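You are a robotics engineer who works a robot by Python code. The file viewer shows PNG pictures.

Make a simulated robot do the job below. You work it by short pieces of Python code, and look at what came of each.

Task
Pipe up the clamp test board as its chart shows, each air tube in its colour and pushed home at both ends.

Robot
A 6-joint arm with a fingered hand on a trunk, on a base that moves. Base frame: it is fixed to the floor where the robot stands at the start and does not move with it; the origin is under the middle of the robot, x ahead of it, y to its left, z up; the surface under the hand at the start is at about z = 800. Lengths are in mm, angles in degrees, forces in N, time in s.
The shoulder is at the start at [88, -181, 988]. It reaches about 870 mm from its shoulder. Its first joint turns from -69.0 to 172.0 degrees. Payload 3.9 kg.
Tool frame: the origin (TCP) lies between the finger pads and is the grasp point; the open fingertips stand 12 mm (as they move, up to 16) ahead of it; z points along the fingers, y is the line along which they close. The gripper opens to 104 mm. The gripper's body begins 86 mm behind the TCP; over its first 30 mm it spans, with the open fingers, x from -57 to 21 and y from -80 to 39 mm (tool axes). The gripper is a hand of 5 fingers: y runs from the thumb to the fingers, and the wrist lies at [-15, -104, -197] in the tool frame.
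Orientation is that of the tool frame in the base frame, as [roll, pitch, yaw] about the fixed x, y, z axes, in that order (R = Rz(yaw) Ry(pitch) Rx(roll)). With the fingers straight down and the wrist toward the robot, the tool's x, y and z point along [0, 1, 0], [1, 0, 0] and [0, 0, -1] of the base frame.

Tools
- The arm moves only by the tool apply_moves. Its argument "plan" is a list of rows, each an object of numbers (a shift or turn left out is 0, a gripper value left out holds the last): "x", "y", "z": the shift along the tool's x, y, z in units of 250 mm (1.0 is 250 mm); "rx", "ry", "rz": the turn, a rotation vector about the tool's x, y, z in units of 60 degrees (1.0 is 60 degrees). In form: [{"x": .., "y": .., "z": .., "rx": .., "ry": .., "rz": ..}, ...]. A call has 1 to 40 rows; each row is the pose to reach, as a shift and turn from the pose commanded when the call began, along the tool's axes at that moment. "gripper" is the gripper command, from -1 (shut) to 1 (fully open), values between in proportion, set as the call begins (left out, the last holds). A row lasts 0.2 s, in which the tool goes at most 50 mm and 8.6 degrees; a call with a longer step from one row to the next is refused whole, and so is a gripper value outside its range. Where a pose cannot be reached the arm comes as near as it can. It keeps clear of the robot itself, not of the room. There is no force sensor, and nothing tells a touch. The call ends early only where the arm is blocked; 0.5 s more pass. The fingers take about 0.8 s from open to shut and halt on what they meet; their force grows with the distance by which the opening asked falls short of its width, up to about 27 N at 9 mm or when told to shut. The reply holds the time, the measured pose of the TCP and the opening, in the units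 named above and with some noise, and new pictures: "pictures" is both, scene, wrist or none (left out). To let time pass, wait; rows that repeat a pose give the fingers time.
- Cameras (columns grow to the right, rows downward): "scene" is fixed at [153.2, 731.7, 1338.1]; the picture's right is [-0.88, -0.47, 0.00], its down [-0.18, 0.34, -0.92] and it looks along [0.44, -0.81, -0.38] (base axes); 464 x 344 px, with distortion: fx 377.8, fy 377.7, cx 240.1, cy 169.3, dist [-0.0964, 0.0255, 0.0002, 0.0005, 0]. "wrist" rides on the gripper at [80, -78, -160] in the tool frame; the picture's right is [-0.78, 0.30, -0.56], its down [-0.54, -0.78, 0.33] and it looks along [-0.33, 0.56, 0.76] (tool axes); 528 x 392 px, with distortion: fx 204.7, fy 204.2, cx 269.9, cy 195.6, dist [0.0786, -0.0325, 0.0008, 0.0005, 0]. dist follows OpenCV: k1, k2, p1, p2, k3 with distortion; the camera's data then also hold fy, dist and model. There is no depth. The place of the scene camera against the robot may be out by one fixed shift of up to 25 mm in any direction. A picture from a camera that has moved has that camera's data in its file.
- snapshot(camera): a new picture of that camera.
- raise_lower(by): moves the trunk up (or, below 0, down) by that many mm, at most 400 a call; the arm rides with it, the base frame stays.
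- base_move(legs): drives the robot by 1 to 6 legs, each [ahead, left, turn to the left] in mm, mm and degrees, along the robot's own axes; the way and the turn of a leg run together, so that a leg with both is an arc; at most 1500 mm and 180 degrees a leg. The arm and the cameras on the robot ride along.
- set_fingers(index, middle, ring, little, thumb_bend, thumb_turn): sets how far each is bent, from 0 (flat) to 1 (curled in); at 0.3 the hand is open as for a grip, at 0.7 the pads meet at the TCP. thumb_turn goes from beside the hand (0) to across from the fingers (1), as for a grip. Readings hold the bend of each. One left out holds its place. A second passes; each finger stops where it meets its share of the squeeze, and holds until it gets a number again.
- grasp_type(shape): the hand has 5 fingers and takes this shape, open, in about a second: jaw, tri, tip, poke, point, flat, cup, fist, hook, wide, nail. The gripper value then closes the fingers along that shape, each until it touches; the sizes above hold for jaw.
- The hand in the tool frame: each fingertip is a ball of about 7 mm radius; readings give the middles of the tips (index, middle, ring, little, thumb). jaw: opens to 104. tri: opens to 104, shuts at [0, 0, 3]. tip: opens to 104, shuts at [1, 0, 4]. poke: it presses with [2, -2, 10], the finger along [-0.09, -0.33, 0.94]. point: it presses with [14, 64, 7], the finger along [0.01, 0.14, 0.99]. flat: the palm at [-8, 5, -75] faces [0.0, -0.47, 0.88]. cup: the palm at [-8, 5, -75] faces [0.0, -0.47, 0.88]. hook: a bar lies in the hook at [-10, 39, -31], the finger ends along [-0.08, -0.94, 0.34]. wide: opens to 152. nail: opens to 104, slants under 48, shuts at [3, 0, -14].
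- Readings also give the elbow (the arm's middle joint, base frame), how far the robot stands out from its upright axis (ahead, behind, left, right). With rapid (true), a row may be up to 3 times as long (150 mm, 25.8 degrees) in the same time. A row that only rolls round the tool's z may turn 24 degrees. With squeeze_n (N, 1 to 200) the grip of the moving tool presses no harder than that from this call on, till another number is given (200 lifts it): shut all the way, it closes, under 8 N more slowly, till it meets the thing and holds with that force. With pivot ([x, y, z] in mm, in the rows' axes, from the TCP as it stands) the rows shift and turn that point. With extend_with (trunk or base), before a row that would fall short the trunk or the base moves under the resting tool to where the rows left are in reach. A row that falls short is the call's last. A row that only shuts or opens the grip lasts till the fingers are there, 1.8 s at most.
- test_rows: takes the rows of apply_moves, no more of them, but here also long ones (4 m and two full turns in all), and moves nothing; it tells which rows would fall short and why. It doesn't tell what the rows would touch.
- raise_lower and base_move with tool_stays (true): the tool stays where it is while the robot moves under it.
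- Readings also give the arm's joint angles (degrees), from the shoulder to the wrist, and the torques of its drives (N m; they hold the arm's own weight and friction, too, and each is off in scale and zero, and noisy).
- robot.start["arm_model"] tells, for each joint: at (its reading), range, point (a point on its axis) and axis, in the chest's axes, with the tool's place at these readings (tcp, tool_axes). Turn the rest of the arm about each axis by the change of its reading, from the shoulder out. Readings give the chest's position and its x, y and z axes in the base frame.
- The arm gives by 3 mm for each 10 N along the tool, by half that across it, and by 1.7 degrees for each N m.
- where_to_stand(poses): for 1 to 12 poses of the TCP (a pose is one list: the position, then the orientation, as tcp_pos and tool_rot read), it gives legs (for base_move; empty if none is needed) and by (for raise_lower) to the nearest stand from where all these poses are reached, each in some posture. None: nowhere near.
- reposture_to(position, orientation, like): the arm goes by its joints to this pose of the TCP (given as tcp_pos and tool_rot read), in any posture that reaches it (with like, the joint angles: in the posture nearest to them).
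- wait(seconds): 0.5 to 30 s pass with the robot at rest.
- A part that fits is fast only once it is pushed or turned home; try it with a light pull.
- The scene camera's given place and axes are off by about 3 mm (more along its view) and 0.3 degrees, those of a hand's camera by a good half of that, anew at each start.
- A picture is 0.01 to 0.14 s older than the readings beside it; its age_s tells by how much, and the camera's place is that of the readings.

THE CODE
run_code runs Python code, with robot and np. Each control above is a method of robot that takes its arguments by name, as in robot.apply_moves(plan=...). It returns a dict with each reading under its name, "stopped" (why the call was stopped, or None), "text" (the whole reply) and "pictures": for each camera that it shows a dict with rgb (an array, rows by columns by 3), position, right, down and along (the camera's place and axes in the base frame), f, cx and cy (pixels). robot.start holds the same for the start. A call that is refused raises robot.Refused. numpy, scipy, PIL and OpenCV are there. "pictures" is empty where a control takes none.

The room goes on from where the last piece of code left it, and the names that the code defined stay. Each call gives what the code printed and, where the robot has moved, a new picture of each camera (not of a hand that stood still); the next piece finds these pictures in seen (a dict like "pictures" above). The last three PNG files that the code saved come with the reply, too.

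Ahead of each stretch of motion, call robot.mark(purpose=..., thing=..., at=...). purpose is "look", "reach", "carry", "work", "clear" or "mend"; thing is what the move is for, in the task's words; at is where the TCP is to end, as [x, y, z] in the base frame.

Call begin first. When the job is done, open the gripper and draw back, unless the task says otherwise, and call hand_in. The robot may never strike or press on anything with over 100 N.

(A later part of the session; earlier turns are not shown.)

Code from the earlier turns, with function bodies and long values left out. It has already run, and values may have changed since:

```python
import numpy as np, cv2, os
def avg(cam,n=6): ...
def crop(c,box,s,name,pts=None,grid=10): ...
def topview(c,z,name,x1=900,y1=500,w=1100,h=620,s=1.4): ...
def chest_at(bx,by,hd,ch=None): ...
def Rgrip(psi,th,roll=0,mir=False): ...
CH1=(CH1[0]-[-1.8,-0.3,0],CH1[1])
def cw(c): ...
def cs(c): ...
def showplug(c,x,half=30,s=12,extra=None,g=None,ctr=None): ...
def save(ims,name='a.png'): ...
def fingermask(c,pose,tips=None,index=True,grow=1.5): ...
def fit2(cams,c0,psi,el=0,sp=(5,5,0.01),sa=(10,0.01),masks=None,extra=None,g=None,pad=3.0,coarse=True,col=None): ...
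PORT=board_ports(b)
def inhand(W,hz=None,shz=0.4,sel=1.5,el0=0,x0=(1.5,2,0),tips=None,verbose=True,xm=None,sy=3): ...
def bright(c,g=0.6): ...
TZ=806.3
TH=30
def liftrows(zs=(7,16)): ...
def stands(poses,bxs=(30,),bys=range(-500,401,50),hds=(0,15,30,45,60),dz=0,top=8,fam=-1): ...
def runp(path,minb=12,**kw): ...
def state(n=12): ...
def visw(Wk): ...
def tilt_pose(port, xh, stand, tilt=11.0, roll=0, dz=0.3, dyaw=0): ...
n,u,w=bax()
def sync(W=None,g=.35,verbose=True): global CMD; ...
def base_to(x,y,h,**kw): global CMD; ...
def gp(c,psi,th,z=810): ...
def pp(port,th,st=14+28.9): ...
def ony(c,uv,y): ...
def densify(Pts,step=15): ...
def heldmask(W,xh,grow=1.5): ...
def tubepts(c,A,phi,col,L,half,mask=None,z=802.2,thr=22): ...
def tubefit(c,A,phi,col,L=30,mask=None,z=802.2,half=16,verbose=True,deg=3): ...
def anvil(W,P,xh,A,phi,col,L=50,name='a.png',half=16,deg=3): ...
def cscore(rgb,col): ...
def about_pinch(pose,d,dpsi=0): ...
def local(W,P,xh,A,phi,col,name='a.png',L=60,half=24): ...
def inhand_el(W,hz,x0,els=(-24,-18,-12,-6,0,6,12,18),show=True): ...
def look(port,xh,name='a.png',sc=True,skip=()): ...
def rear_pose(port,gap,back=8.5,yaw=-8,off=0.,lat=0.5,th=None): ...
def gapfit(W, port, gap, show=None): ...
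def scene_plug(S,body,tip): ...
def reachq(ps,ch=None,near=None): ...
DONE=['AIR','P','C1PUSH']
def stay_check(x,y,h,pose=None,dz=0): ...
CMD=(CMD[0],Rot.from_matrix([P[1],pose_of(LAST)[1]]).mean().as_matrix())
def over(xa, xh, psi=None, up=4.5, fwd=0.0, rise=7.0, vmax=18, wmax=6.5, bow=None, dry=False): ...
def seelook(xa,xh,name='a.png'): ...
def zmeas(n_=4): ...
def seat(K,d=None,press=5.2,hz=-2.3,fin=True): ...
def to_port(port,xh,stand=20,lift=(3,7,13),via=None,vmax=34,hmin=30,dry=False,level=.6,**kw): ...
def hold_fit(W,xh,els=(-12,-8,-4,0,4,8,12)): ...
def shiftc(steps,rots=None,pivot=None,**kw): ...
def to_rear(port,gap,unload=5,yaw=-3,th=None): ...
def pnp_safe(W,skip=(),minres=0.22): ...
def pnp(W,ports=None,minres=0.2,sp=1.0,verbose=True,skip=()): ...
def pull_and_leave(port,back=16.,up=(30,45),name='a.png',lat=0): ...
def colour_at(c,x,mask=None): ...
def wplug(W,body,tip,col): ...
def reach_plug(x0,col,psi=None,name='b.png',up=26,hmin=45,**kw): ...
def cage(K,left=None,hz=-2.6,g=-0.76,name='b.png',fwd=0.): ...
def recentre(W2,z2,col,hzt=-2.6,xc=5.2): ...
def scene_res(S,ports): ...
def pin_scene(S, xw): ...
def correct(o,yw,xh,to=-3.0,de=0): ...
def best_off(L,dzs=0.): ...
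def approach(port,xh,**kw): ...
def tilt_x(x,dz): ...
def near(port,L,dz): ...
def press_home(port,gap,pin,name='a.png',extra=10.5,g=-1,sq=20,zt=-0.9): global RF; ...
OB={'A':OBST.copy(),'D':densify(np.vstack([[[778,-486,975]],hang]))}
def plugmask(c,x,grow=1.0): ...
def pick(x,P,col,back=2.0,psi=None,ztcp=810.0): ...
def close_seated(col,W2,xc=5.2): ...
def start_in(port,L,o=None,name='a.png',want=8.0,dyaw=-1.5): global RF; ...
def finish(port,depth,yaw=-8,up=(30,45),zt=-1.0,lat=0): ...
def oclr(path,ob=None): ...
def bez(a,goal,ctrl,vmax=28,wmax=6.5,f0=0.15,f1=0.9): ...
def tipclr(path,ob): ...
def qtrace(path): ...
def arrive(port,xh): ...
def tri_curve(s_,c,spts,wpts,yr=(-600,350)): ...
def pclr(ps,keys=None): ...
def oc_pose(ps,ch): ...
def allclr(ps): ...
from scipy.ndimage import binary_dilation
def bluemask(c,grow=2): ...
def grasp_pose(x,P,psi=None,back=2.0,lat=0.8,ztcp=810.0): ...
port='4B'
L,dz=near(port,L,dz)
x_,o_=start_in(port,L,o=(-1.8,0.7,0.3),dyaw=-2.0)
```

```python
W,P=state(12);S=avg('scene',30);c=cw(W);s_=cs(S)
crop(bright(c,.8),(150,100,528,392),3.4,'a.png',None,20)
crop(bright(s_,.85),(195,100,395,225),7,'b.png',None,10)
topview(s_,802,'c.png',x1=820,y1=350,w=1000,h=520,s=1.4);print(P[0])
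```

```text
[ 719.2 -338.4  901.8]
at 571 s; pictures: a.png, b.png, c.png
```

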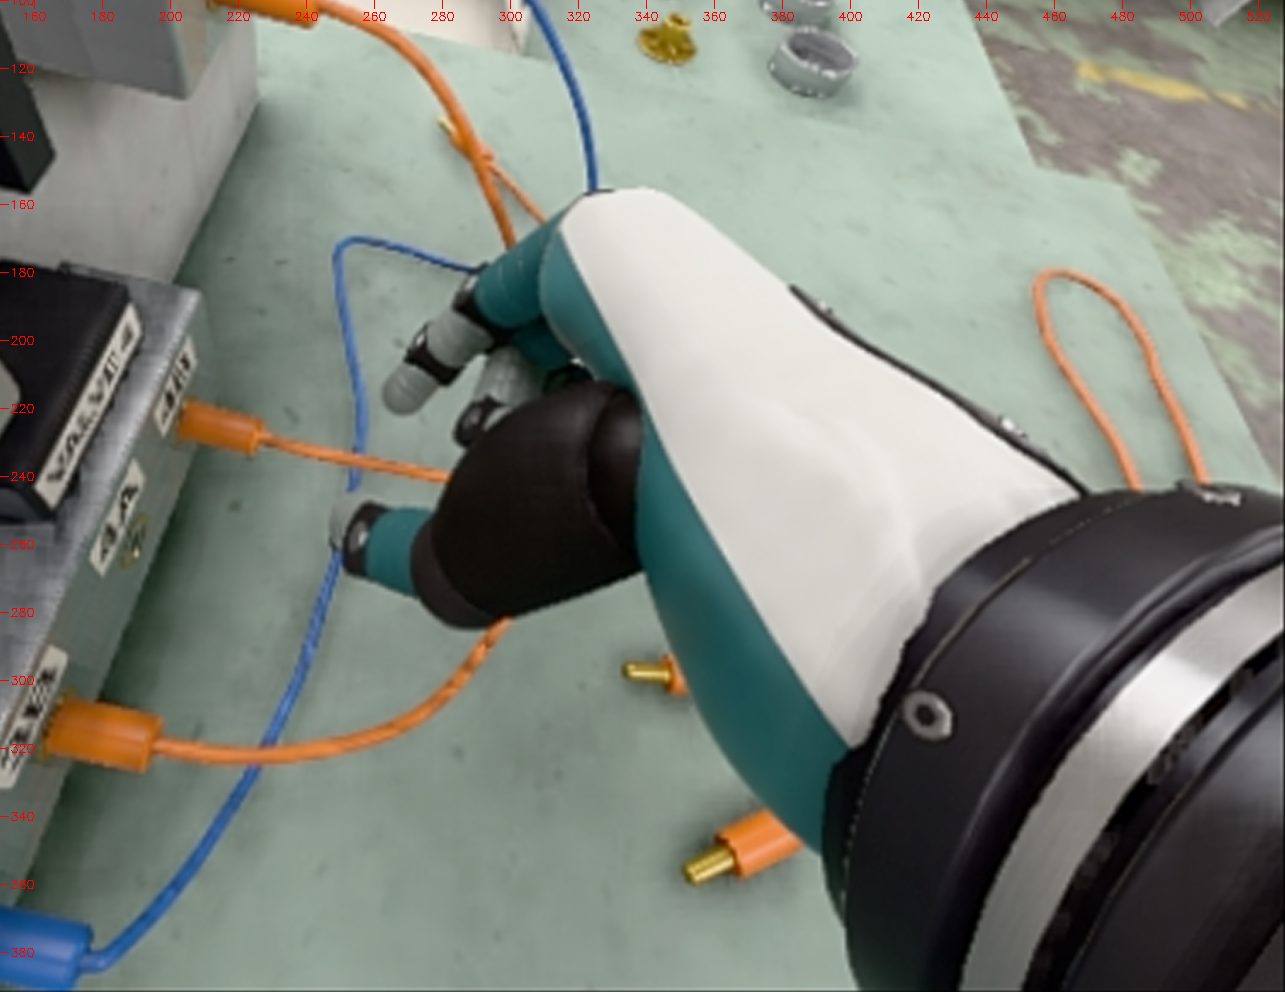

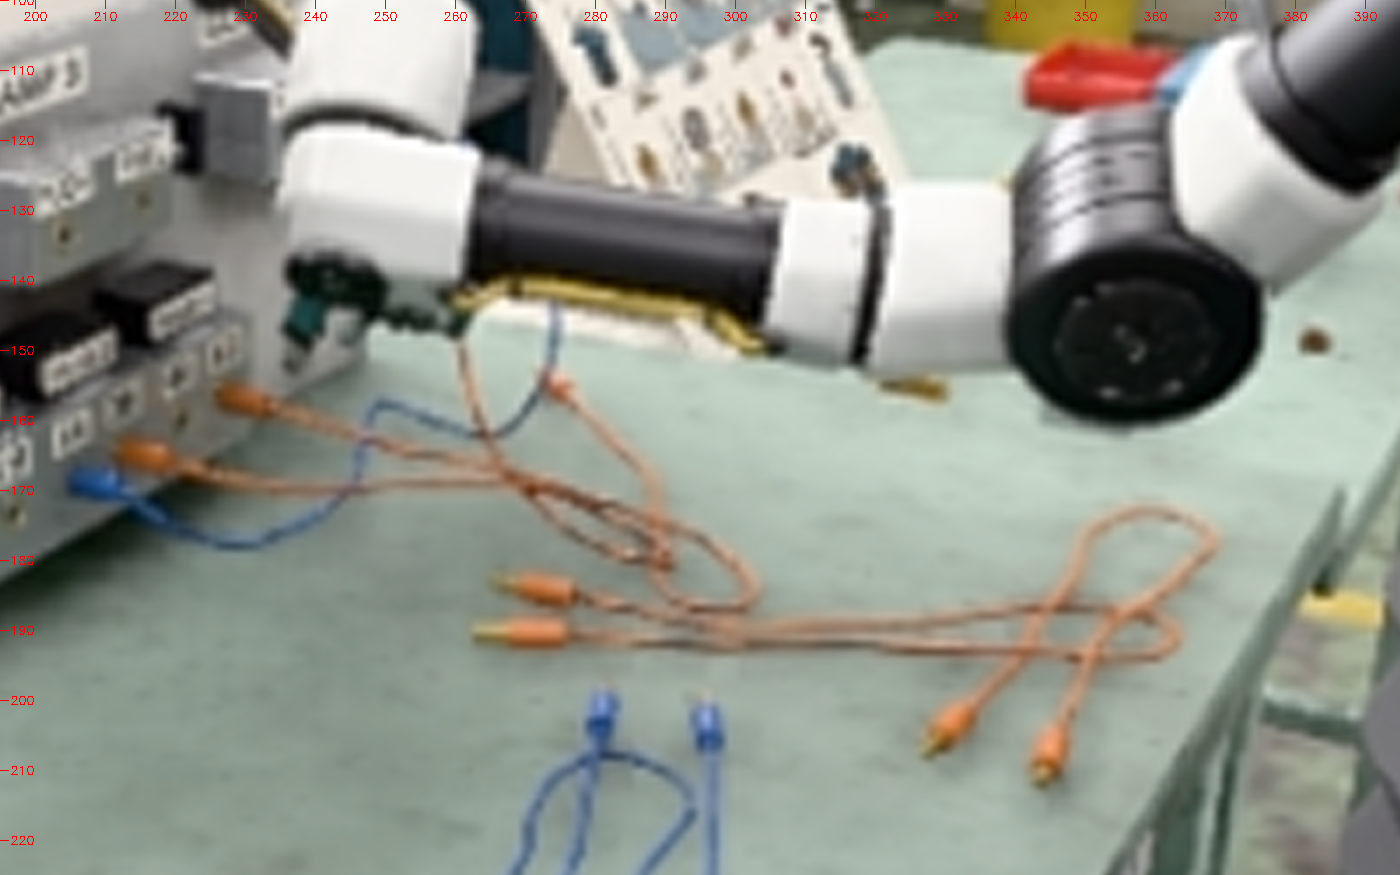

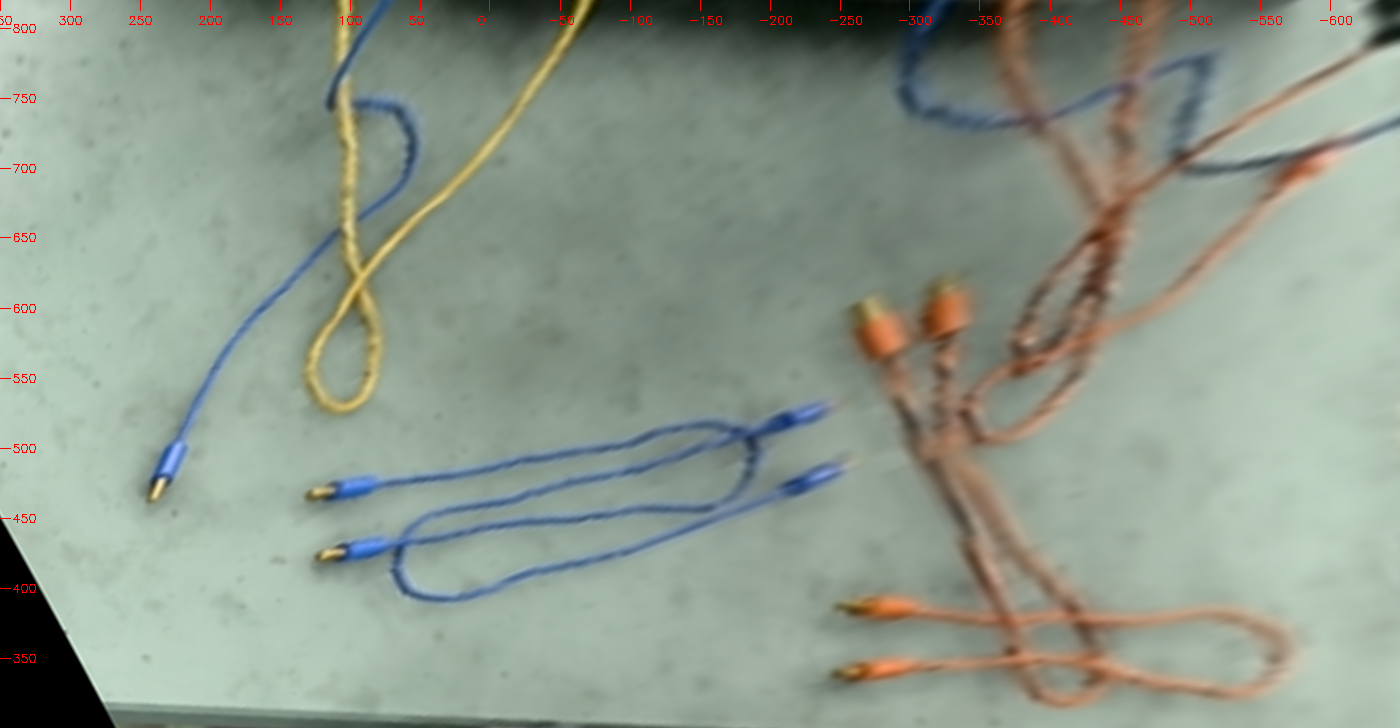

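```python
xH1=scene_plug(s_,(331,203),(327.3,207.8));xH2=scene_plug(s_,(345,207.5),(343.8,212))
print('H');cand,s=stands([gp(xH1,90,28,812),gp(xH2,90,28,823)],bxs=(-250,-150,-60,25),bys=range(-400,201,50),hds=(0,15,30,45,60),top=8)
print('H from here',reachq(gp(xH1,90,28,812)),reachq(gp(xH1,75,28,812)),reachq(gp(xH2,80,28,823)))
xC1=np.array([518,-211,TZ,-73,0]);xC2=np.array([474,-223,TZ,-66,0])
for dz_ in (0,70):
    print('C',dz_);cand,s=stands([gp(xC1,-66,28,812),gp(xC2,-66,28,823)],bxs=(-40,25),bys=range(0,451,50),hds=(-45,-30,-15,0,15,30),top=5,dz=dz_)
xB1=np.array([469,105,TZ,98,0]);xB2=np.array([425,98,TZ,98,0])
print('B');cand,s=stands([gp(xB1,98,28,812),gp(xB2,98,28,823)],bxs=(-60,25),bys=range(-300,301,50),hds=(0,15,30,45,60),top=8)
print('B from here',reachq(gp(xB1,98,28,812)),reachq(gp(xB2,98,28,823)))
```

```text
plug [ 383.9 -278.1   82.7] sd [0.4 1.3 1.5] e 7.9
plug [ 340.9 -272.9   94.7] sd [0.4 1.3 1.4] e 7.4
H
(-250, -350, 45) [42. 43.] q7 [60. 64.]
(-250, -250, 30) [41. 44.] q7 [38. 43.]
(-150, 0, 0) [41. 42.] q7 [1. 8.]
(-250, -150, 15) [40. 40.] q7 [16. 22.]
(-250, -400, 45) [42. 38.] q7 [57. 59.]
(-150, -50, 0) [38. 40.] q7 [5. 9.]
(-250, -300, 45) [37. 40.] q7 [64. 71.]
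(-250, -200, 30) [37. 40.] q7 [38. 45.]
H from here None None None
C 0
(25, 350, 15) [12. 11.] q7 [159. 161.]
(25, 250, 0) [ 9. 11.] q7 [163. 156.]
(25, 200, 0) [8. 8.] q7 [164. 158.]
(25, 300, 15) [10.  6.] q7 [162. 163.]
(25, 150, 0) [5. 5.] q7 [167. 160.]
C 70
(25, 250, 15) [2. 4.] q7 [170. 168.]
(25, 200, 15) [0. 2.] q7 [172. 170.]
(25, 150, 15) [-2.  0.] q7 [174. 172.]
(-40, 0, 30) [-0. -3.] q7 [-172. -175.]
(25, 350, 30) [-1. -4.] q7 [167. 176.]
B
(-60, 250, 15) [41. 35.] q7 [16. 22.]
(-60, 300, 0) [35. 38.] q7 [-3.  2.]
(-60, 200, 15) [38. 34.] q7 [16. 20.]
(-60, 300, 15) [35. 32.] q7 [14. 22.]
(-60, -100, 60) [40. 32.] q7 [74. 73.]
(-60, -150, 60) [36. 31.] q7 [69. 68.]
(25, 300, 0) [39. 30.] q7 [3. 7.]
(-60, 100, 30) [38. 29.] q7 [35. 37.]
B from here ([-1.0, -23.0, 0.0, 102.0, -9.0, -56.0, 22.0], 'mg 0 sv 89 board 284') None
at 571 s; pictures: none, as the robot has not moved
```

```python
Gp=np.array([ony(s_,[uv],y)[0] for uv,y in (((233,157.7),-356),((250,163),-360),((268,167),-366),((280,172),-372),((293,176),-385))]);print(Gp.round(0))
OB['G']=densify(np.vstack([[PORT['4B']],Gp]),8);OBST=np.vstack(list(OB.values()))
m=fingermask(c,P);f_=c['rgb'].astype(int);hm=binary_dilation((f_[...,1]-f_[...,0]>15)&(f_[...,0]<70),iterations=2)
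xE2,sd,e=fit2([c],[589,-315,TZ],6,masks=[m|hm]);print(xE2,sd,e)
xE1,sd,e=fit2([c],[576,-271,TZ],25,masks=[m|hm]);print(xE1,sd,e)
save([showplug(bright(c,.8),xE2,30,10),showplug(bright(c,.8),xE1,30,10)],'a.png')
print(allclr(gp(xE2,8,28,812)));print(allclr(gp(xE1,20,28,823)))
g=gp(xE2,8,TH,836)
path=bez(CMD,g,[(670,-318,915),(600,-305,900)],vmax=38,f0=.1,f1=.9);qtrace(path);print(oclr(path).round(0))
```

```text
[[ 765. -356.  855.]
 [ 699. -360.  846.]
 [ 633. -366.  842.]
 [ 591. -372.  830.]
 [ 548. -385.  819.]]
[ 588.3 -314.6  806.3    5.6   -0. ] [0.2 0.3 0.  1.  0. ] 5.864755071036379
[ 573.6 -269.7  806.3   27.    -0. ] [0.1 0.1 0.  0.3 0. ] 9.67463958498509
([-6.0, 22.0, 0.0, 95.0, -23.0, -82.0, 126.0], 'mg 33 sv 96 board 189 table 1', {2: (2, [588.0, -359.0, 826.0]), 3: (14, [588.0, -359.0, 826.0]), 5: (11, [573.0, -356.0, 821.0]), 6: (11, [558.0, -355.0, 815.0])})
([-9.0, 19.0, 0.0, 103.0, -25.0, -77.0, 116.0], 'mg 38 sv 93 board 201 table 12', {})
[ 701. -331.  906.] [-9. 28.  0.] [ 24.  24.   0.  73. -23. -95. 125.] [ 0. 20. 91.  5.]
[ 666. -321.  905.] [-5. 28.  0.] [ 16.  24.   0.  86. -22. -97. 123.] [ 0. 18. 94. 12.]
[ 633. -314.  895.] [ 0. 28. -0.] [  7.  25.   0.  96. -20. -97. 122.] [ 0. 18. 89. 10.]
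[ 604. -312.  873.] [ 6. 28.  0.] [ -1.  25.   0. 101. -20. -92. 122.] [ 0. 23. 87.  8.]
[ 590. -313.  850.] [ 8. 28. -0.] [ -5.  25.   0. 101. -20. -88. 123.] [ 0. 27. 89.  5.]
[ 586. -315.  836.] [ 8. 28. -0.] [ -6.  24.   0. 100. -21. -86. 125.] [ 0. 29. 91.  2.]
[31. 35. 29. 23. 25. 17.]
at 571 s; pictures: a.png
```

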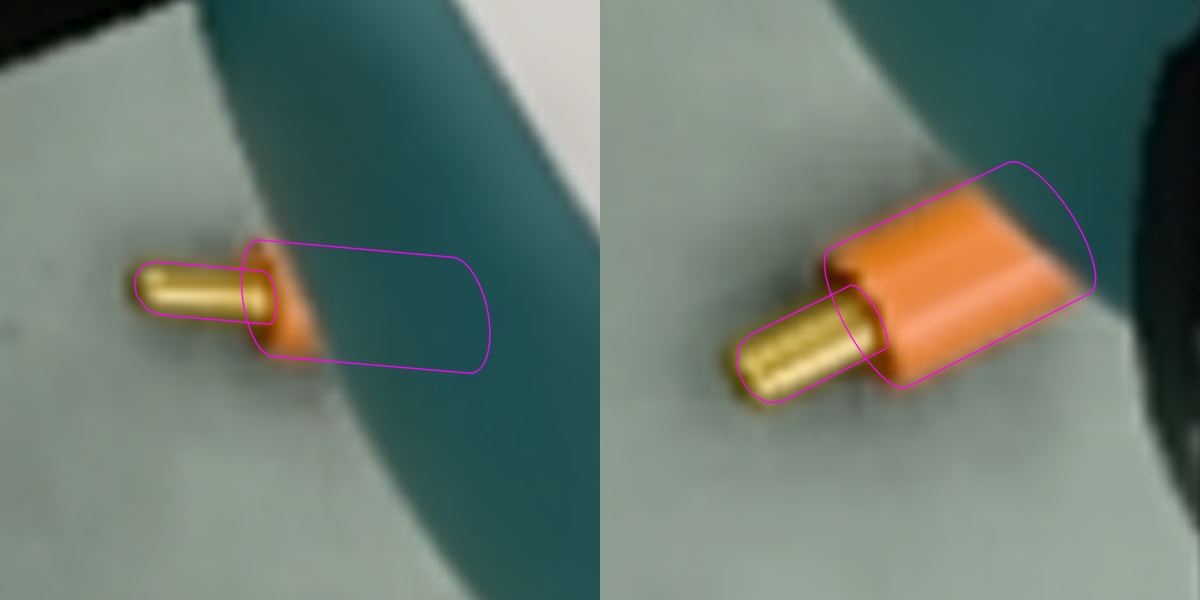

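```python
THING='orange air tube for 2B and CLAMP 1 PULL'
def reach_by(path,x0,col,psi,xm=None):
    robot.mark(purpose='reach',thing=THING,at=gp(x0,psi,TH,810)[0].round(0).tolist())
    r=runp(path,minb=8,gripper=-0.52);assert r is not None
    W,P=state(8);c=cw(W);m=fingermask(c,P)
    if xm is not None:m=m|xm(c)
    x,sd,e=fit2([c],[x0[0],x0[1],TZ],x0[3],masks=[m]);print('plug',x,'e %.1f'%e);sync(W);save([showplug(bright(c,.8),x,45,8)],'b.png')
    assert colour_at(c,x)==col and abs(x[3]-x0[3])<9 and np.linalg.norm(x[:2]-x0[:2])<8 and e<14,'plug not found'
    return x,W,P
x,W,P=reach_by(path,xE2,'o',8)
xh,W,P=pick(x,P,'o',back=2,psi=x[3]+1)
```

```text
rows 6 ikerr 0.0 margin 18 sv 87 dq 12 board 75 table 40 q end [ -6.  24.   0. 100. -21. -86. 125.]
t 573.7 tcp [588.6, -314.6, 836.8] rot [180.0, -28.1, 7.9] open 24.1 stopped None
  q [-6.3, 24.1, 0.0, 100.2, -21.0, -86.1, 124.6] base [24.7, -58.5, 28.0] trunk [-384.0, 73.0]
  bend [0.59, 0.93, 0.95, 0.96, 0.61, 1.0] tips [[0.5, 20.4, 3.8], [-8.9, -3.9, -46.8], [-24.5, -7.5, -56.0], [-35.9, -7.7, -62.7], [-0.2, -20.4, 2.0]]
plug [ 587.8 -315.4  806.3    5.6    0. ] e 6.3
measured - commanded [1.4 0.1 0.5]
in hand [ 4.3  1.5 -6.3 -1.  -0. ] tip [33.2  1.  -6.3] e 6.3
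visw 7.3 z 813.1 812.6327606389568 [0.7, 10.0, 4.6] [0.7, -11.0, 3.0]
at 577 s; pictures: scene, wrist, b.png, c.png
```

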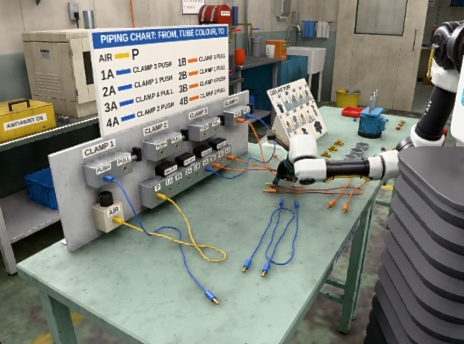

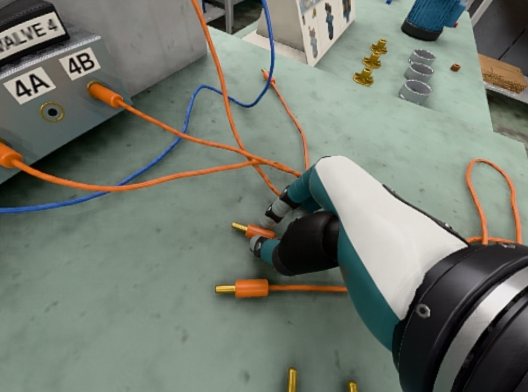

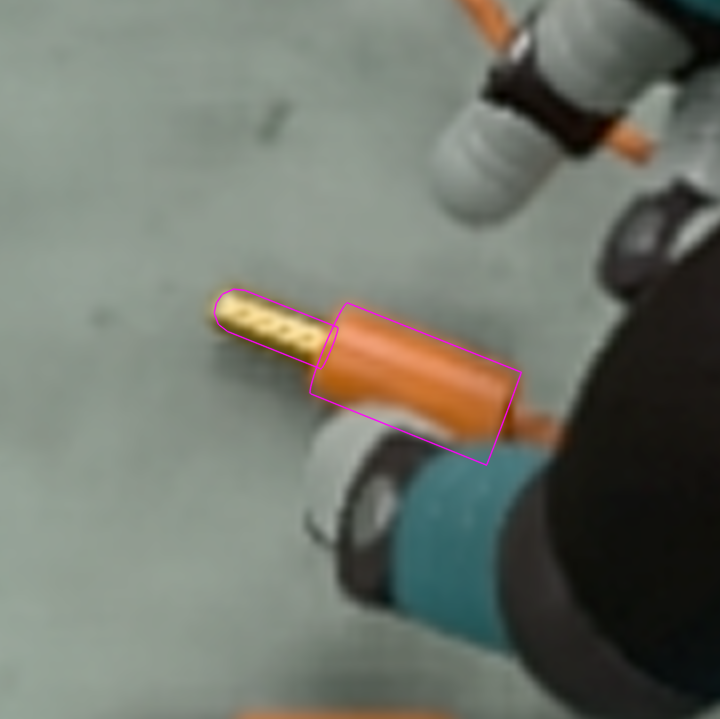

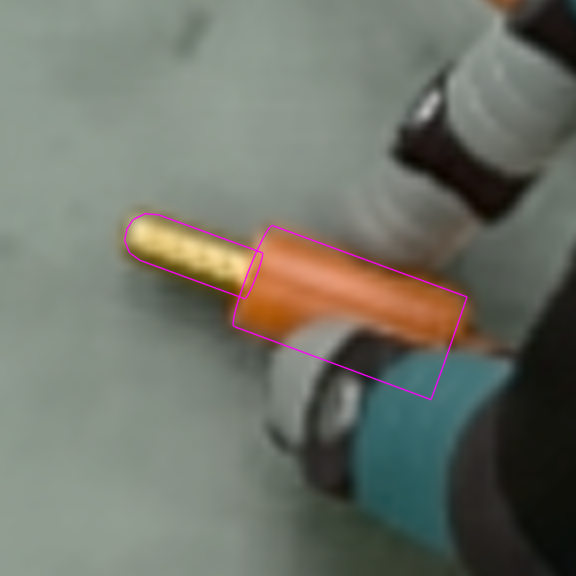

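```python
xE1=wplug(W,(252,288.5),(217,289.5),'o')
robot.mark(purpose='carry',thing=THING,at=[xE1[0].round(),xE1[1].round(),829])
r=over(xE1,xh,psi=xE1[3]-3,rise=3,vmax=14)
W,P=state(10);xh,ct,m=inhand(W,hz=xh[2],x0=(xh[0],xh[1],xh[3]));print('visw',visw(W),r['fingertips'][0],r['fingertips'][4])
K=seelook(xE1,xh)
```

```text
plug [ 574.4 -269.8   26.8] sd [0.1 0.  0.1] e 7.7 colour o 
rows 9 ikerr 0.0 margin 30 sv 91 dq 3 board 192 table 16 q end [-12.  22.   0. 105. -21. -75. 114.]
t 579.0 tcp [570.1, -273.2, 830.0] rot [-179.8, -28.2, 24.7] open 6.0 stopped None
  q [-12.1, 22.0, 0.0, 105.8, -21.3, -75.2, 114.0] base [24.7, -58.5, 28.0] trunk [-384.0, 73.0]
  bend [0.67, 0.98, 1.0, 1.0, 0.68, 1.0] tips [[0.7, 10.0, 4.6], [-8.5, -2.9, -54.2], [-24.5, -5.8, -61.8], [-36.4, -6.0, -66.3], [0.8, -11.9, 3.4]]
in hand [ 4.   3.7 -6.3 -1.8 -0.3] tip [32.8  2.8 -6.4] e 17.7
visw [263.  228.7 236.2   7.5] [0.7, 10.0, 4.6] [0.8, -11.9, 3.4]
visw 7.5 anvil [ 574.5 -270.5   26.5] sd [0.2 0.3] held [ 573.  -268.9  822.6] 23.1 | ahead -0.6 left 2.1 z 830.0 828.9224682063079 829.8397099244729
at 579 s; pictures: scene, wrist, a.png
```

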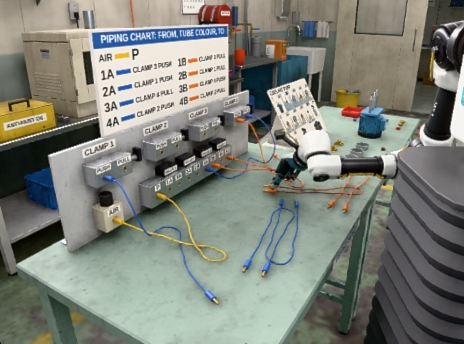

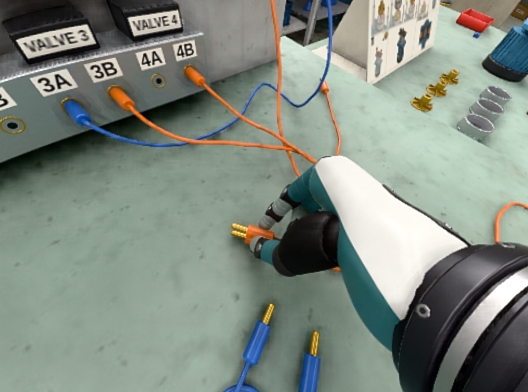

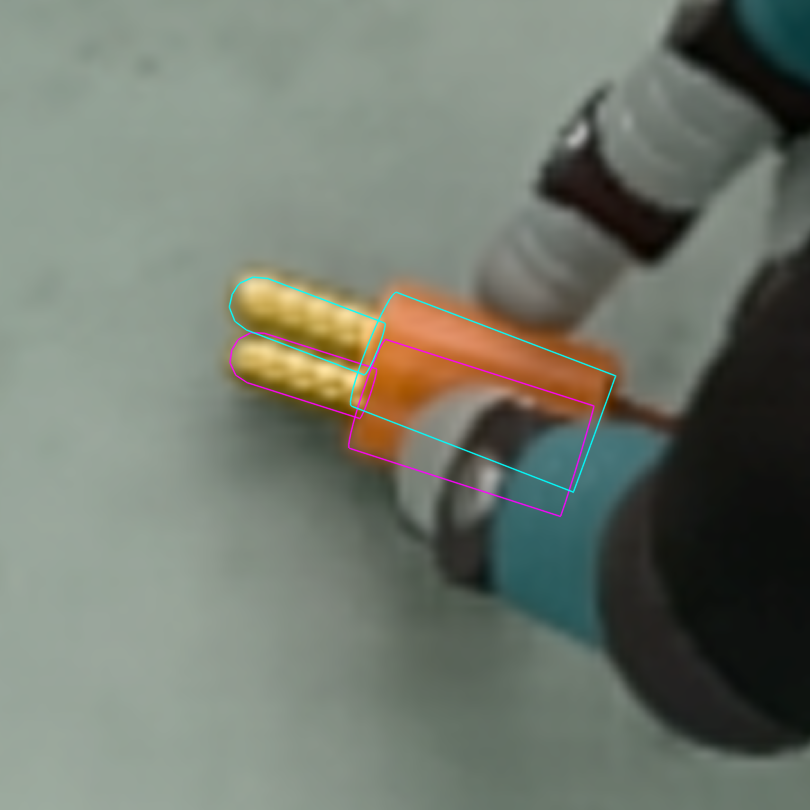

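```python
K['xh']=xh.copy();K['xh'][2]=-6.0
z2,W2=cage(K,left=0.6,hz=-3.2,g=-0.76)
```

```text
contact z 826.0 (expected 825.0) -> hz -3.5 [0.7, 13.0, 3.4] [1.1, -14.3, 3.3] visw 10.7
at 582 s; pictures: scene, wrist, b.png
```

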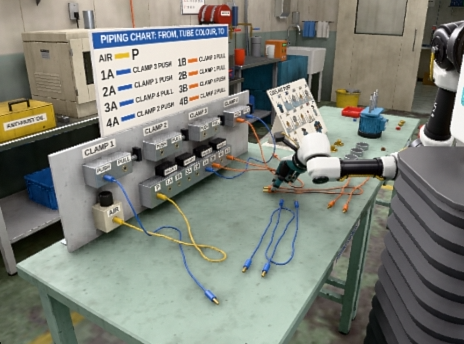

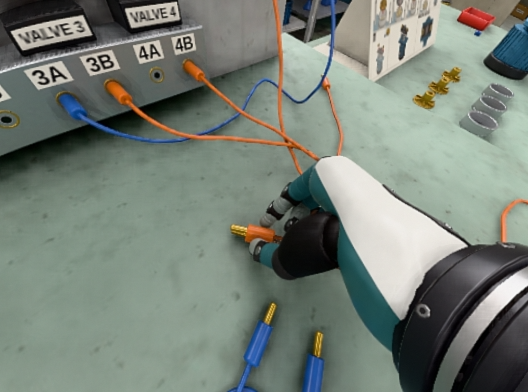

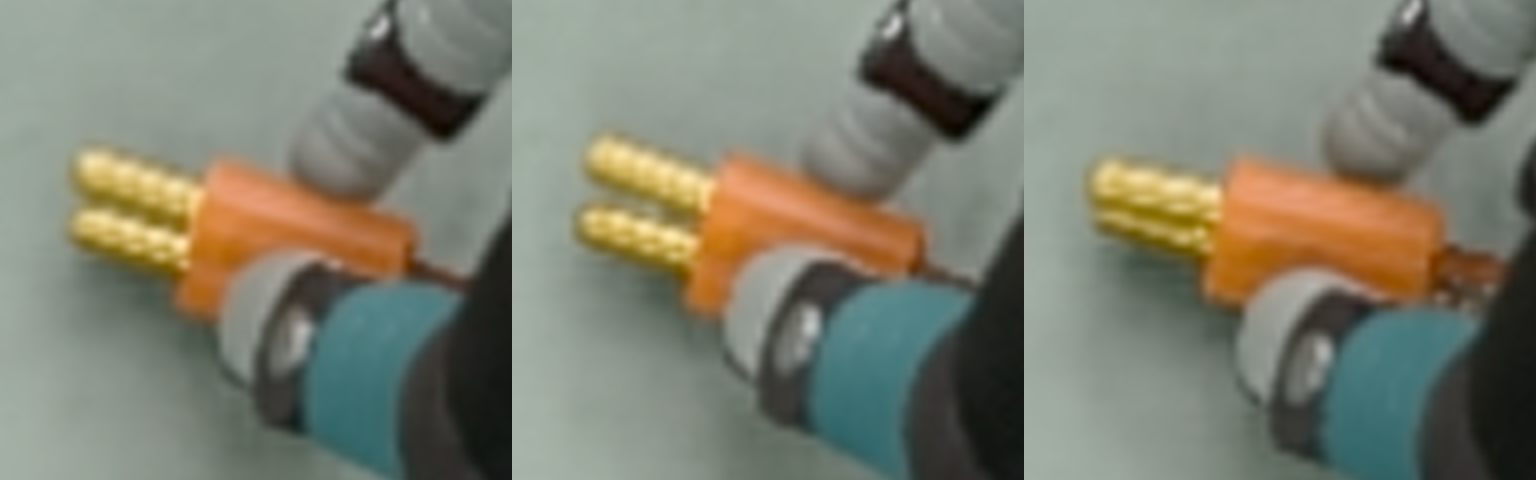

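```python
xh=close_seated('o',W2,xc=4.2)
port='2B'
for b in ((24.7,-58.5,28),(25,0,28),(25,40,28),(25,80,28),(25,80,15),(25,140,15),(25,200,15),(25,200,28)):
    ch=chest_at(*b,CH1);print(b,reachq(pp(port,28,28.9),ch),reachq(rear_pose(port,-8),ch),reachq(CMD,ch))
```

```text
in hand [ 3.7  2.9 -3.5  7.1 -0.3] tip [32.3  6.4 -3.7] e 12.9
hz -3.5 [0.8, 10.1, 4.2] [-0.5, -12.1, 2.6] visw 8.6
(24.7, -58.5, 28) ([46.0, 8.0, 0.0, 33.0, -41.0, -76.0, 134.0], 'mg 31 sv 48 board 21') ([59.0, 7.0, 0.0, 8.0, -44.0, -73.0, 148.0], 'mg 6 sv 9 board 15') ([-12.0, 22.0, 0.0, 104.0, -21.0, -74.0, 114.0], 'mg 40 sv 92 board 199')
(25, 0, 28) ([41.0, 13.0, 0.0, 41.0, -36.0, -76.0, 129.0], 'mg 36 sv 60 board 21') ([49.0, 12.0, 0.0, 27.0, -38.0, -77.0, 139.0], 'mg 25 sv 38 board 15') ([-20.0, 35.0, 0.0, 105.0, -13.0, -70.0, 123.0], 'mg 39 sv 82 board 199')
(25, 40, 28) ([38.0, 17.0, 0.0, 44.0, -32.0, -76.0, 127.0], 'mg 39 sv 64 board 21') ([45.0, 16.0, 0.0, 32.0, -35.0, -77.0, 135.0], 'mg 30 sv 45 board 15') ([-26.0, 44.0, 0.0, 104.0, -7.0, -65.0, 130.0], 'mg 40 sv 70 board 199')
(25, 80, 28) ([36.0, 21.0, 0.0, 46.0, -28.0, -74.0, 125.0], 'mg 41 sv 66 board 21') ([43.0, 20.0, 0.0, 35.0, -32.0, -75.0, 133.0], 'mg 33 sv 48 board 15') ([-33.0, 53.0, 0.0, 102.0, -4.0, -59.0, 140.0], 'mg 32 sv 56 board 199')
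(25, 80, 15) ([55.0, 7.0, 0.0, 17.0, -44.0, -61.0, 131.0], 'mg 15 sv 23 board 21') None ([-6.0, 30.0, 0.0, 95.0, -9.0, -61.0, 103.0], 'mg 49 sv 93 board 199')
(25, 140, 15) ([54.0, 13.0, 0.0, 17.0, -40.0, -57.0, 127.0], 'mg 15 sv 22 board 21') None ([-10.0, 39.0, 0.0, 91.0, -2.0, -55.0, 107.0], 'mg 53 sv 88 board 199')
(25, 200, 15) None None ([-12.0, 47.0, 0.0, 85.0, 5.0, -47.0, 109.0], 'mg 54 sv 75 board 199')
(25, 200, 28) ([33.0, 33.0, 0.0, 43.0, -17.0, -66.0, 120.0], 'mg 41 sv 57 board 21') ([41.0, 30.0, 0.0, 31.0, -23.0, -66.0, 127.0], 'mg 29 sv 39 board 15') None
at 583 s; pictures: scene, wrist, b.png
```

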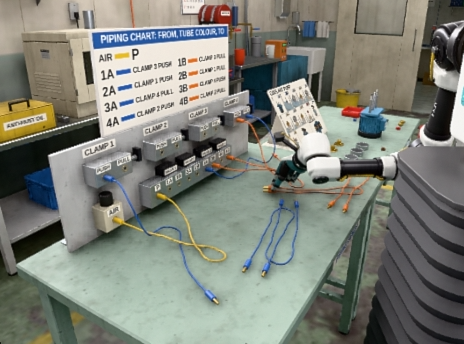

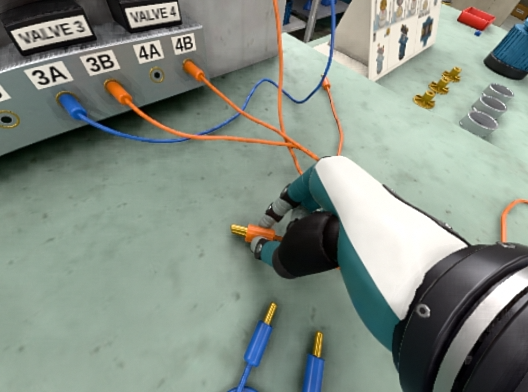

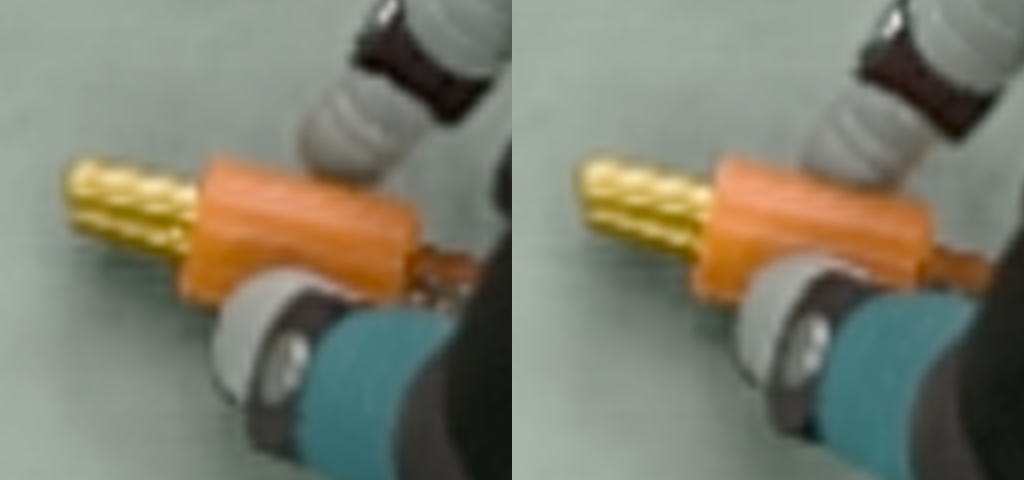

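```python
xh[3]=2.;xh[1]=1.8
goal=tilt_pose(port,xh,20,tilt=0,dz=0);pre=liftrows((3,7,13))
mid=(np.array([665,-262,888.]),Rgrip(3,TH))
path=pre+bez(pre[-1],mid,[(580,-268,865),(625,-258,888)],vmax=24,f0=.1,f1=1.0);print(oclr(path).round(0),tipclr(path,OBST))
robot.mark(purpose='carry',thing=THING+' to port '+port,at=tilt_pose(port,xh,0,0)[0].round(0).tolist())
r=runp(path);assert r is not None and r['fingertips'][0][1]-r['fingertips'][4][1]>18
r=base_to(25,32,28)
path=bez(CMD,(goal[0]-2*n,goal[1]),[goal[0]-40*n+[0,0,12]],vmax=22,f0=0,f1=.7)+[goal];print(oclr(path).round(0))
r=runp(path);assert r is not None
L,dz=arrive(port,xh)
```

```text
[44. 46. 50. 53. 49. 46. 43. 36. 29. 26.] [89, 87, 86, 82, 73, 62, 51, 43, 39, 37]
rows 10 ikerr 0.0 margin 23 sv 88 dq 6 board 115 table 29 q end [ 16.  17.   0.  85. -28. -92. 118.]
t 585.9 tcp [664.7, -262.3, 888.5] rot [179.9, -28.2, 3.2] open 8.4 stopped None
  q [15.4, 17.0, 0.0, 86.5, -28.2, -92.2, 118.0] base [24.7, -58.5, 28.0] trunk [-384.0, 73.0]
  bend [0.67, 1.0, 1.0, 1.0, 0.67, 1.0] tips [[0.8, 10.1, 4.2], [-8.6, -2.1, -59.1], [-25.3, -4.2, -66.7], [-36.6, -5.1, -70.8], [-0.5, -12.1, 2.6]]
base [26.0, 30.2, 28.2] t 587.7 measured - commanded [ 0.4  0.1 -1. ] rot err 0.29
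[80. 70. 60. 55. 53. 53.]
rows 6 ikerr 0.0 margin 25 sv 75 dq 10 board 42 table 63 q end [ 34.  16.   0.  52. -32. -81. 128.]
t 590.0 tcp [742.7, -175.2, 857.2] rot [-179.7, -28.1, -4.9] open 9.1 stopped None
  q [33.0, 15.9, 0.0, 53.9, -31.7, -81.8, 127.9] base [26.0, 30.1, 28.2] trunk [-384.0, 73.0]
  bend [0.67, 1.0, 1.0, 1.0, 0.66, 1.0] tips [[0.8, 10.1, 4.2], [-8.6, -2.1, -59.1], [-25.3, -4.2, -66.7], [-36.6, -5.1, -70.8], [1.3, -11.6, 1.7]]
measured - commanded [-0.6  0.4 -1.4]
pitch {-12: np.float64(8.31), -8: np.float64(7.38), -4: np.float64(6.62), 0: np.float64(6.37), 4: np.float64(6.51), 8: np.float64(6.88), 12: np.float64(6.94)} yaw [-0.2  1.6  3.3  5.1  6.9  8.5 10.5]
pnp [-0.2 -0.1  0. ] {'1B': [0.0, 0.2], '2A': [0.2, -0.4], '2B': [-0.1, 0.1], 'C3PUSH': [-0.0, -0.2], 'C3PULL': [-0.1, 0.3]}
in hand [ 3.8  1.9 -3.5  5.1  0. ] visw 8.1 | tip kin [-20.5   1.7  -1.1] pnp [-20.3   1.8  -1.4] yaw 3.0 el 0.2 | centre off axis [ 0.5 -1.4]
pin above fit 0.7 mm (contrast 35)
at 590 s; pictures: scene, wrist, c.png
```

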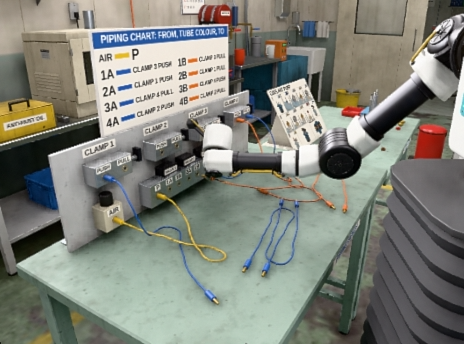

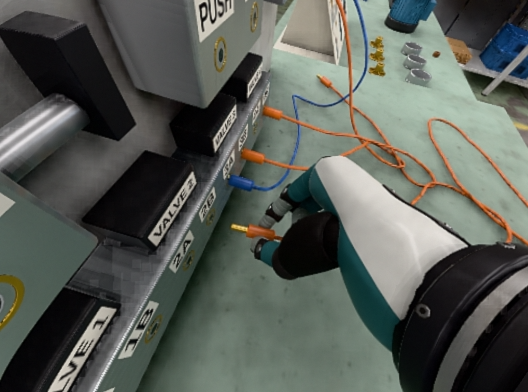

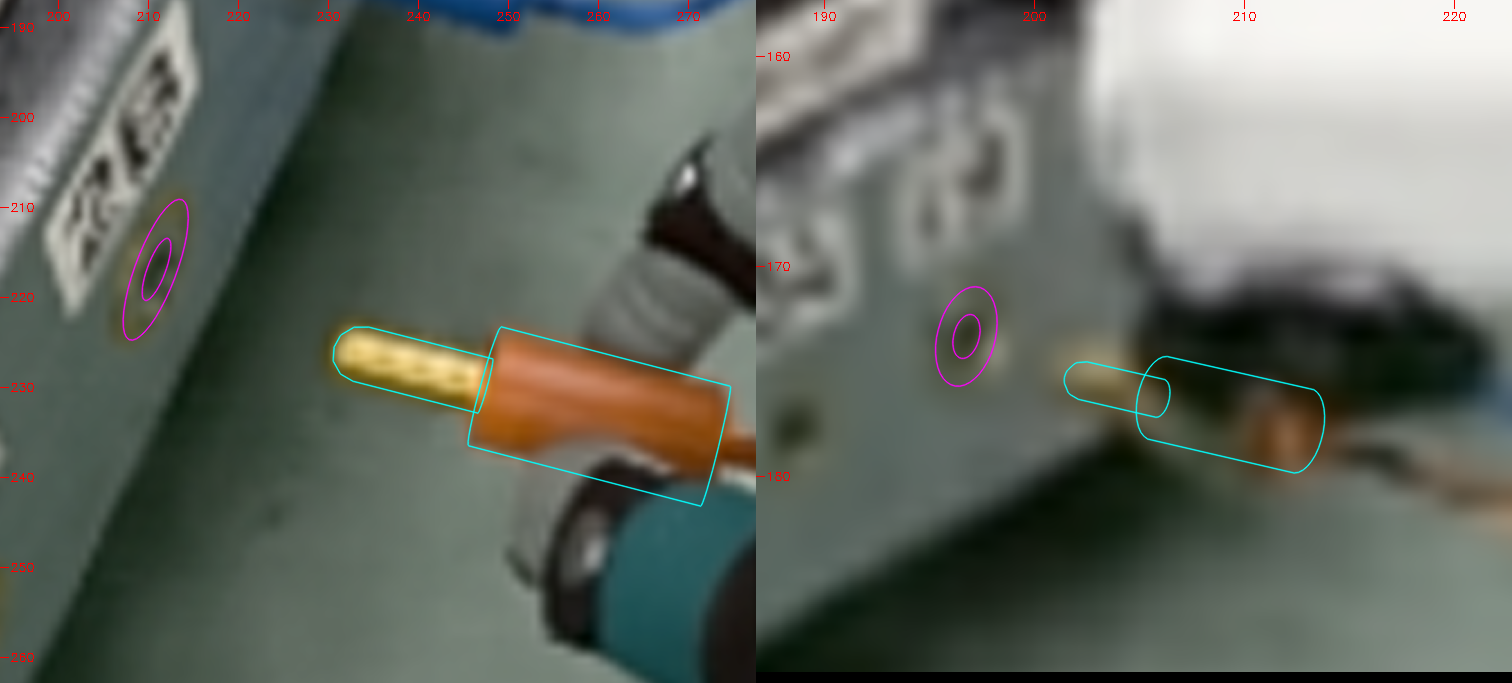

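```python
L,dz=near(port,L,dz);o=best_off(L)+.5*np.clip(dz,-2,2)*np.array([0,.43,1]);print(o)
assert np.abs(o[1:]).max()<1.7 and o[0]<-1
robot.mark(purpose='work',thing='push the plug into port '+port,at=(CMD[0]+12*n).round(0).tolist())
x_,o_=start_in(port,L,o=o,dyaw=0)
```

```text
pnp [-1.2  0.3 -0.4] {'1B': [-0.3, -1.5], '2A': [1.2, 1.2], 'C2PULL': [-0.2, 0.1], 'C3PUSH': [-0.1, 0.1]}
in hand [ 3.7  2.  -3.5  4.8  1.5] visw 8.0 | tip kin [-3.9 -0.6  0.2] pnp [-4.4 -1.1  0.1] yaw -0.9 el 0.6 | centre off axis [-0.7 -0.1]
pin above fit -0.0 mm (contrast 23)
[-4.3 -0.9  0.1]
in hand [ 3.6  2.2 -3.5  3.6  1.5] depth 3.4 tip off [-1.6  0.6] yaw -1.5 visw 8.1
F [ 1.3 -0.7 -0.2] line [ 3.4 -0.9  0.4]
in hand [ 2.7  1.7 -3.5  4.8  1.5] depth 5.0 tip off [-1.1  0.2] yaw -0.4 visw 8.1
F [ 5.7 -0.3 -0.9] line [ 5.  -0.9 -0. ] [1.2, 11.6, 4.0] [-0.2, -11.1, 2.7]
in hand [ 2.5  1.2 -3.5  5.5  1.5] depth 10.6 tip off [0.6 1. ] yaw 0.4 visw 7.5
F [ 8.   0.8 -1. ] line [10.6  0.4  0.8] [1.9, 11.0, 3.9] [0.2, -10.4, 3.1]
at 594 s; pictures: scene, wrist, c.png, a.png
```

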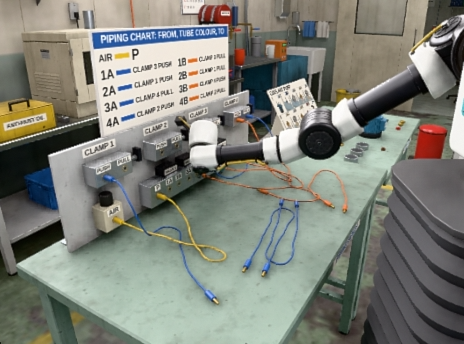

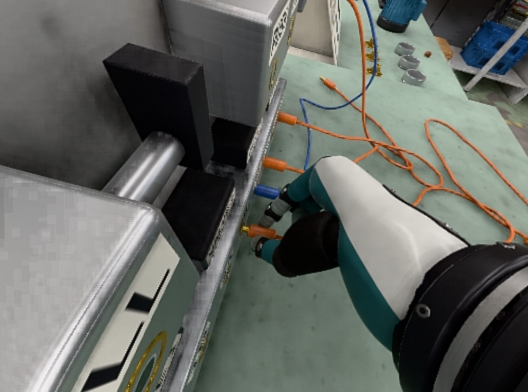

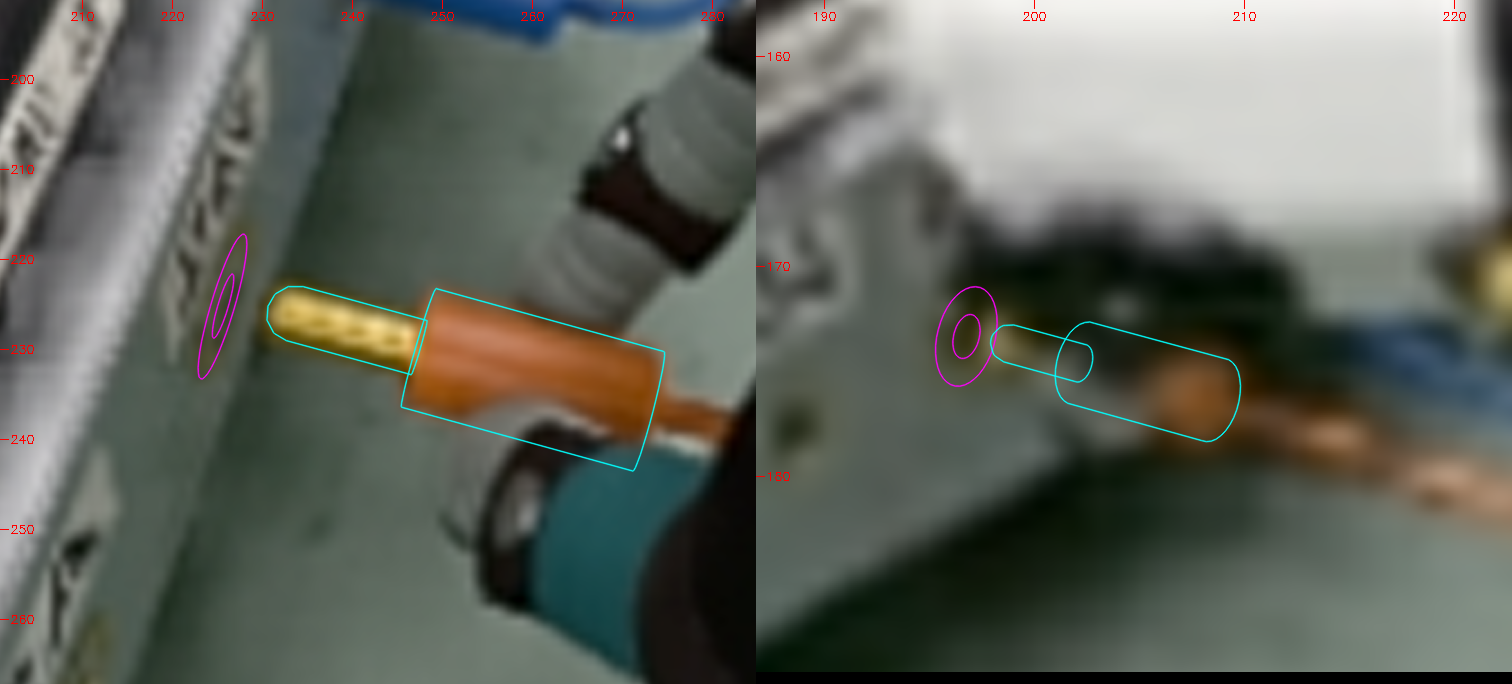

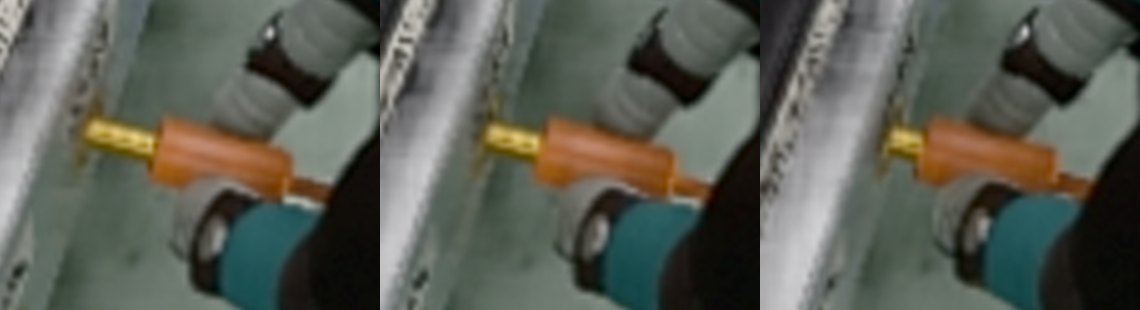

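```python
I=finish(port,o_[0],yaw=-6,up=(35,45));print(DONE)
```

```text
gap 6.9 left 0.4 yaw -0.9 pinch [-41.6   0.4   0.4]
[1.2, 7.6, 4.7] [-0.3, -8.7, 3.0]
F [23.6  0.9 -2. ] [0.4, 6.0, 5.6] [-0.4, -6.9, 3.9]
gap 1.3 left 1.2 yaw -0.9 pinch [-30.   -0.3  -0.6]
pull F [-3.   0.7 -1.6] [1.4, 4.9, 4.7] [-0.4, -6.9, 3.9]
gap 0.2 left -0.1 yaw -1.1 pinch [-34.   -1.9  -0.2]
pnp [-0.2 -0.7  1. ] {'1B': [-0.1, 0.3], '2A': [0.0, -0.1], 'C2PULL': [0.1, -0.2], 'C3PUSH': [-0.1, 0.2], 'C3PULL': [0.0, -0.1]}
front (in,left,up) [-0.4 -0.4 -0. ] yaw -0.4 el 0.5 e 6.7 | centre in level frame [ 59.9   7.1 -47. ]
measured - commanded [-0.4  1.   0.2]
['AIR', 'P', 'C1PUSH', '3A', 'C4PULL', '3B', 'C4PUSH', '4B', '2B']
at 603 s; pictures: scene, wrist, a.png, b.png
```

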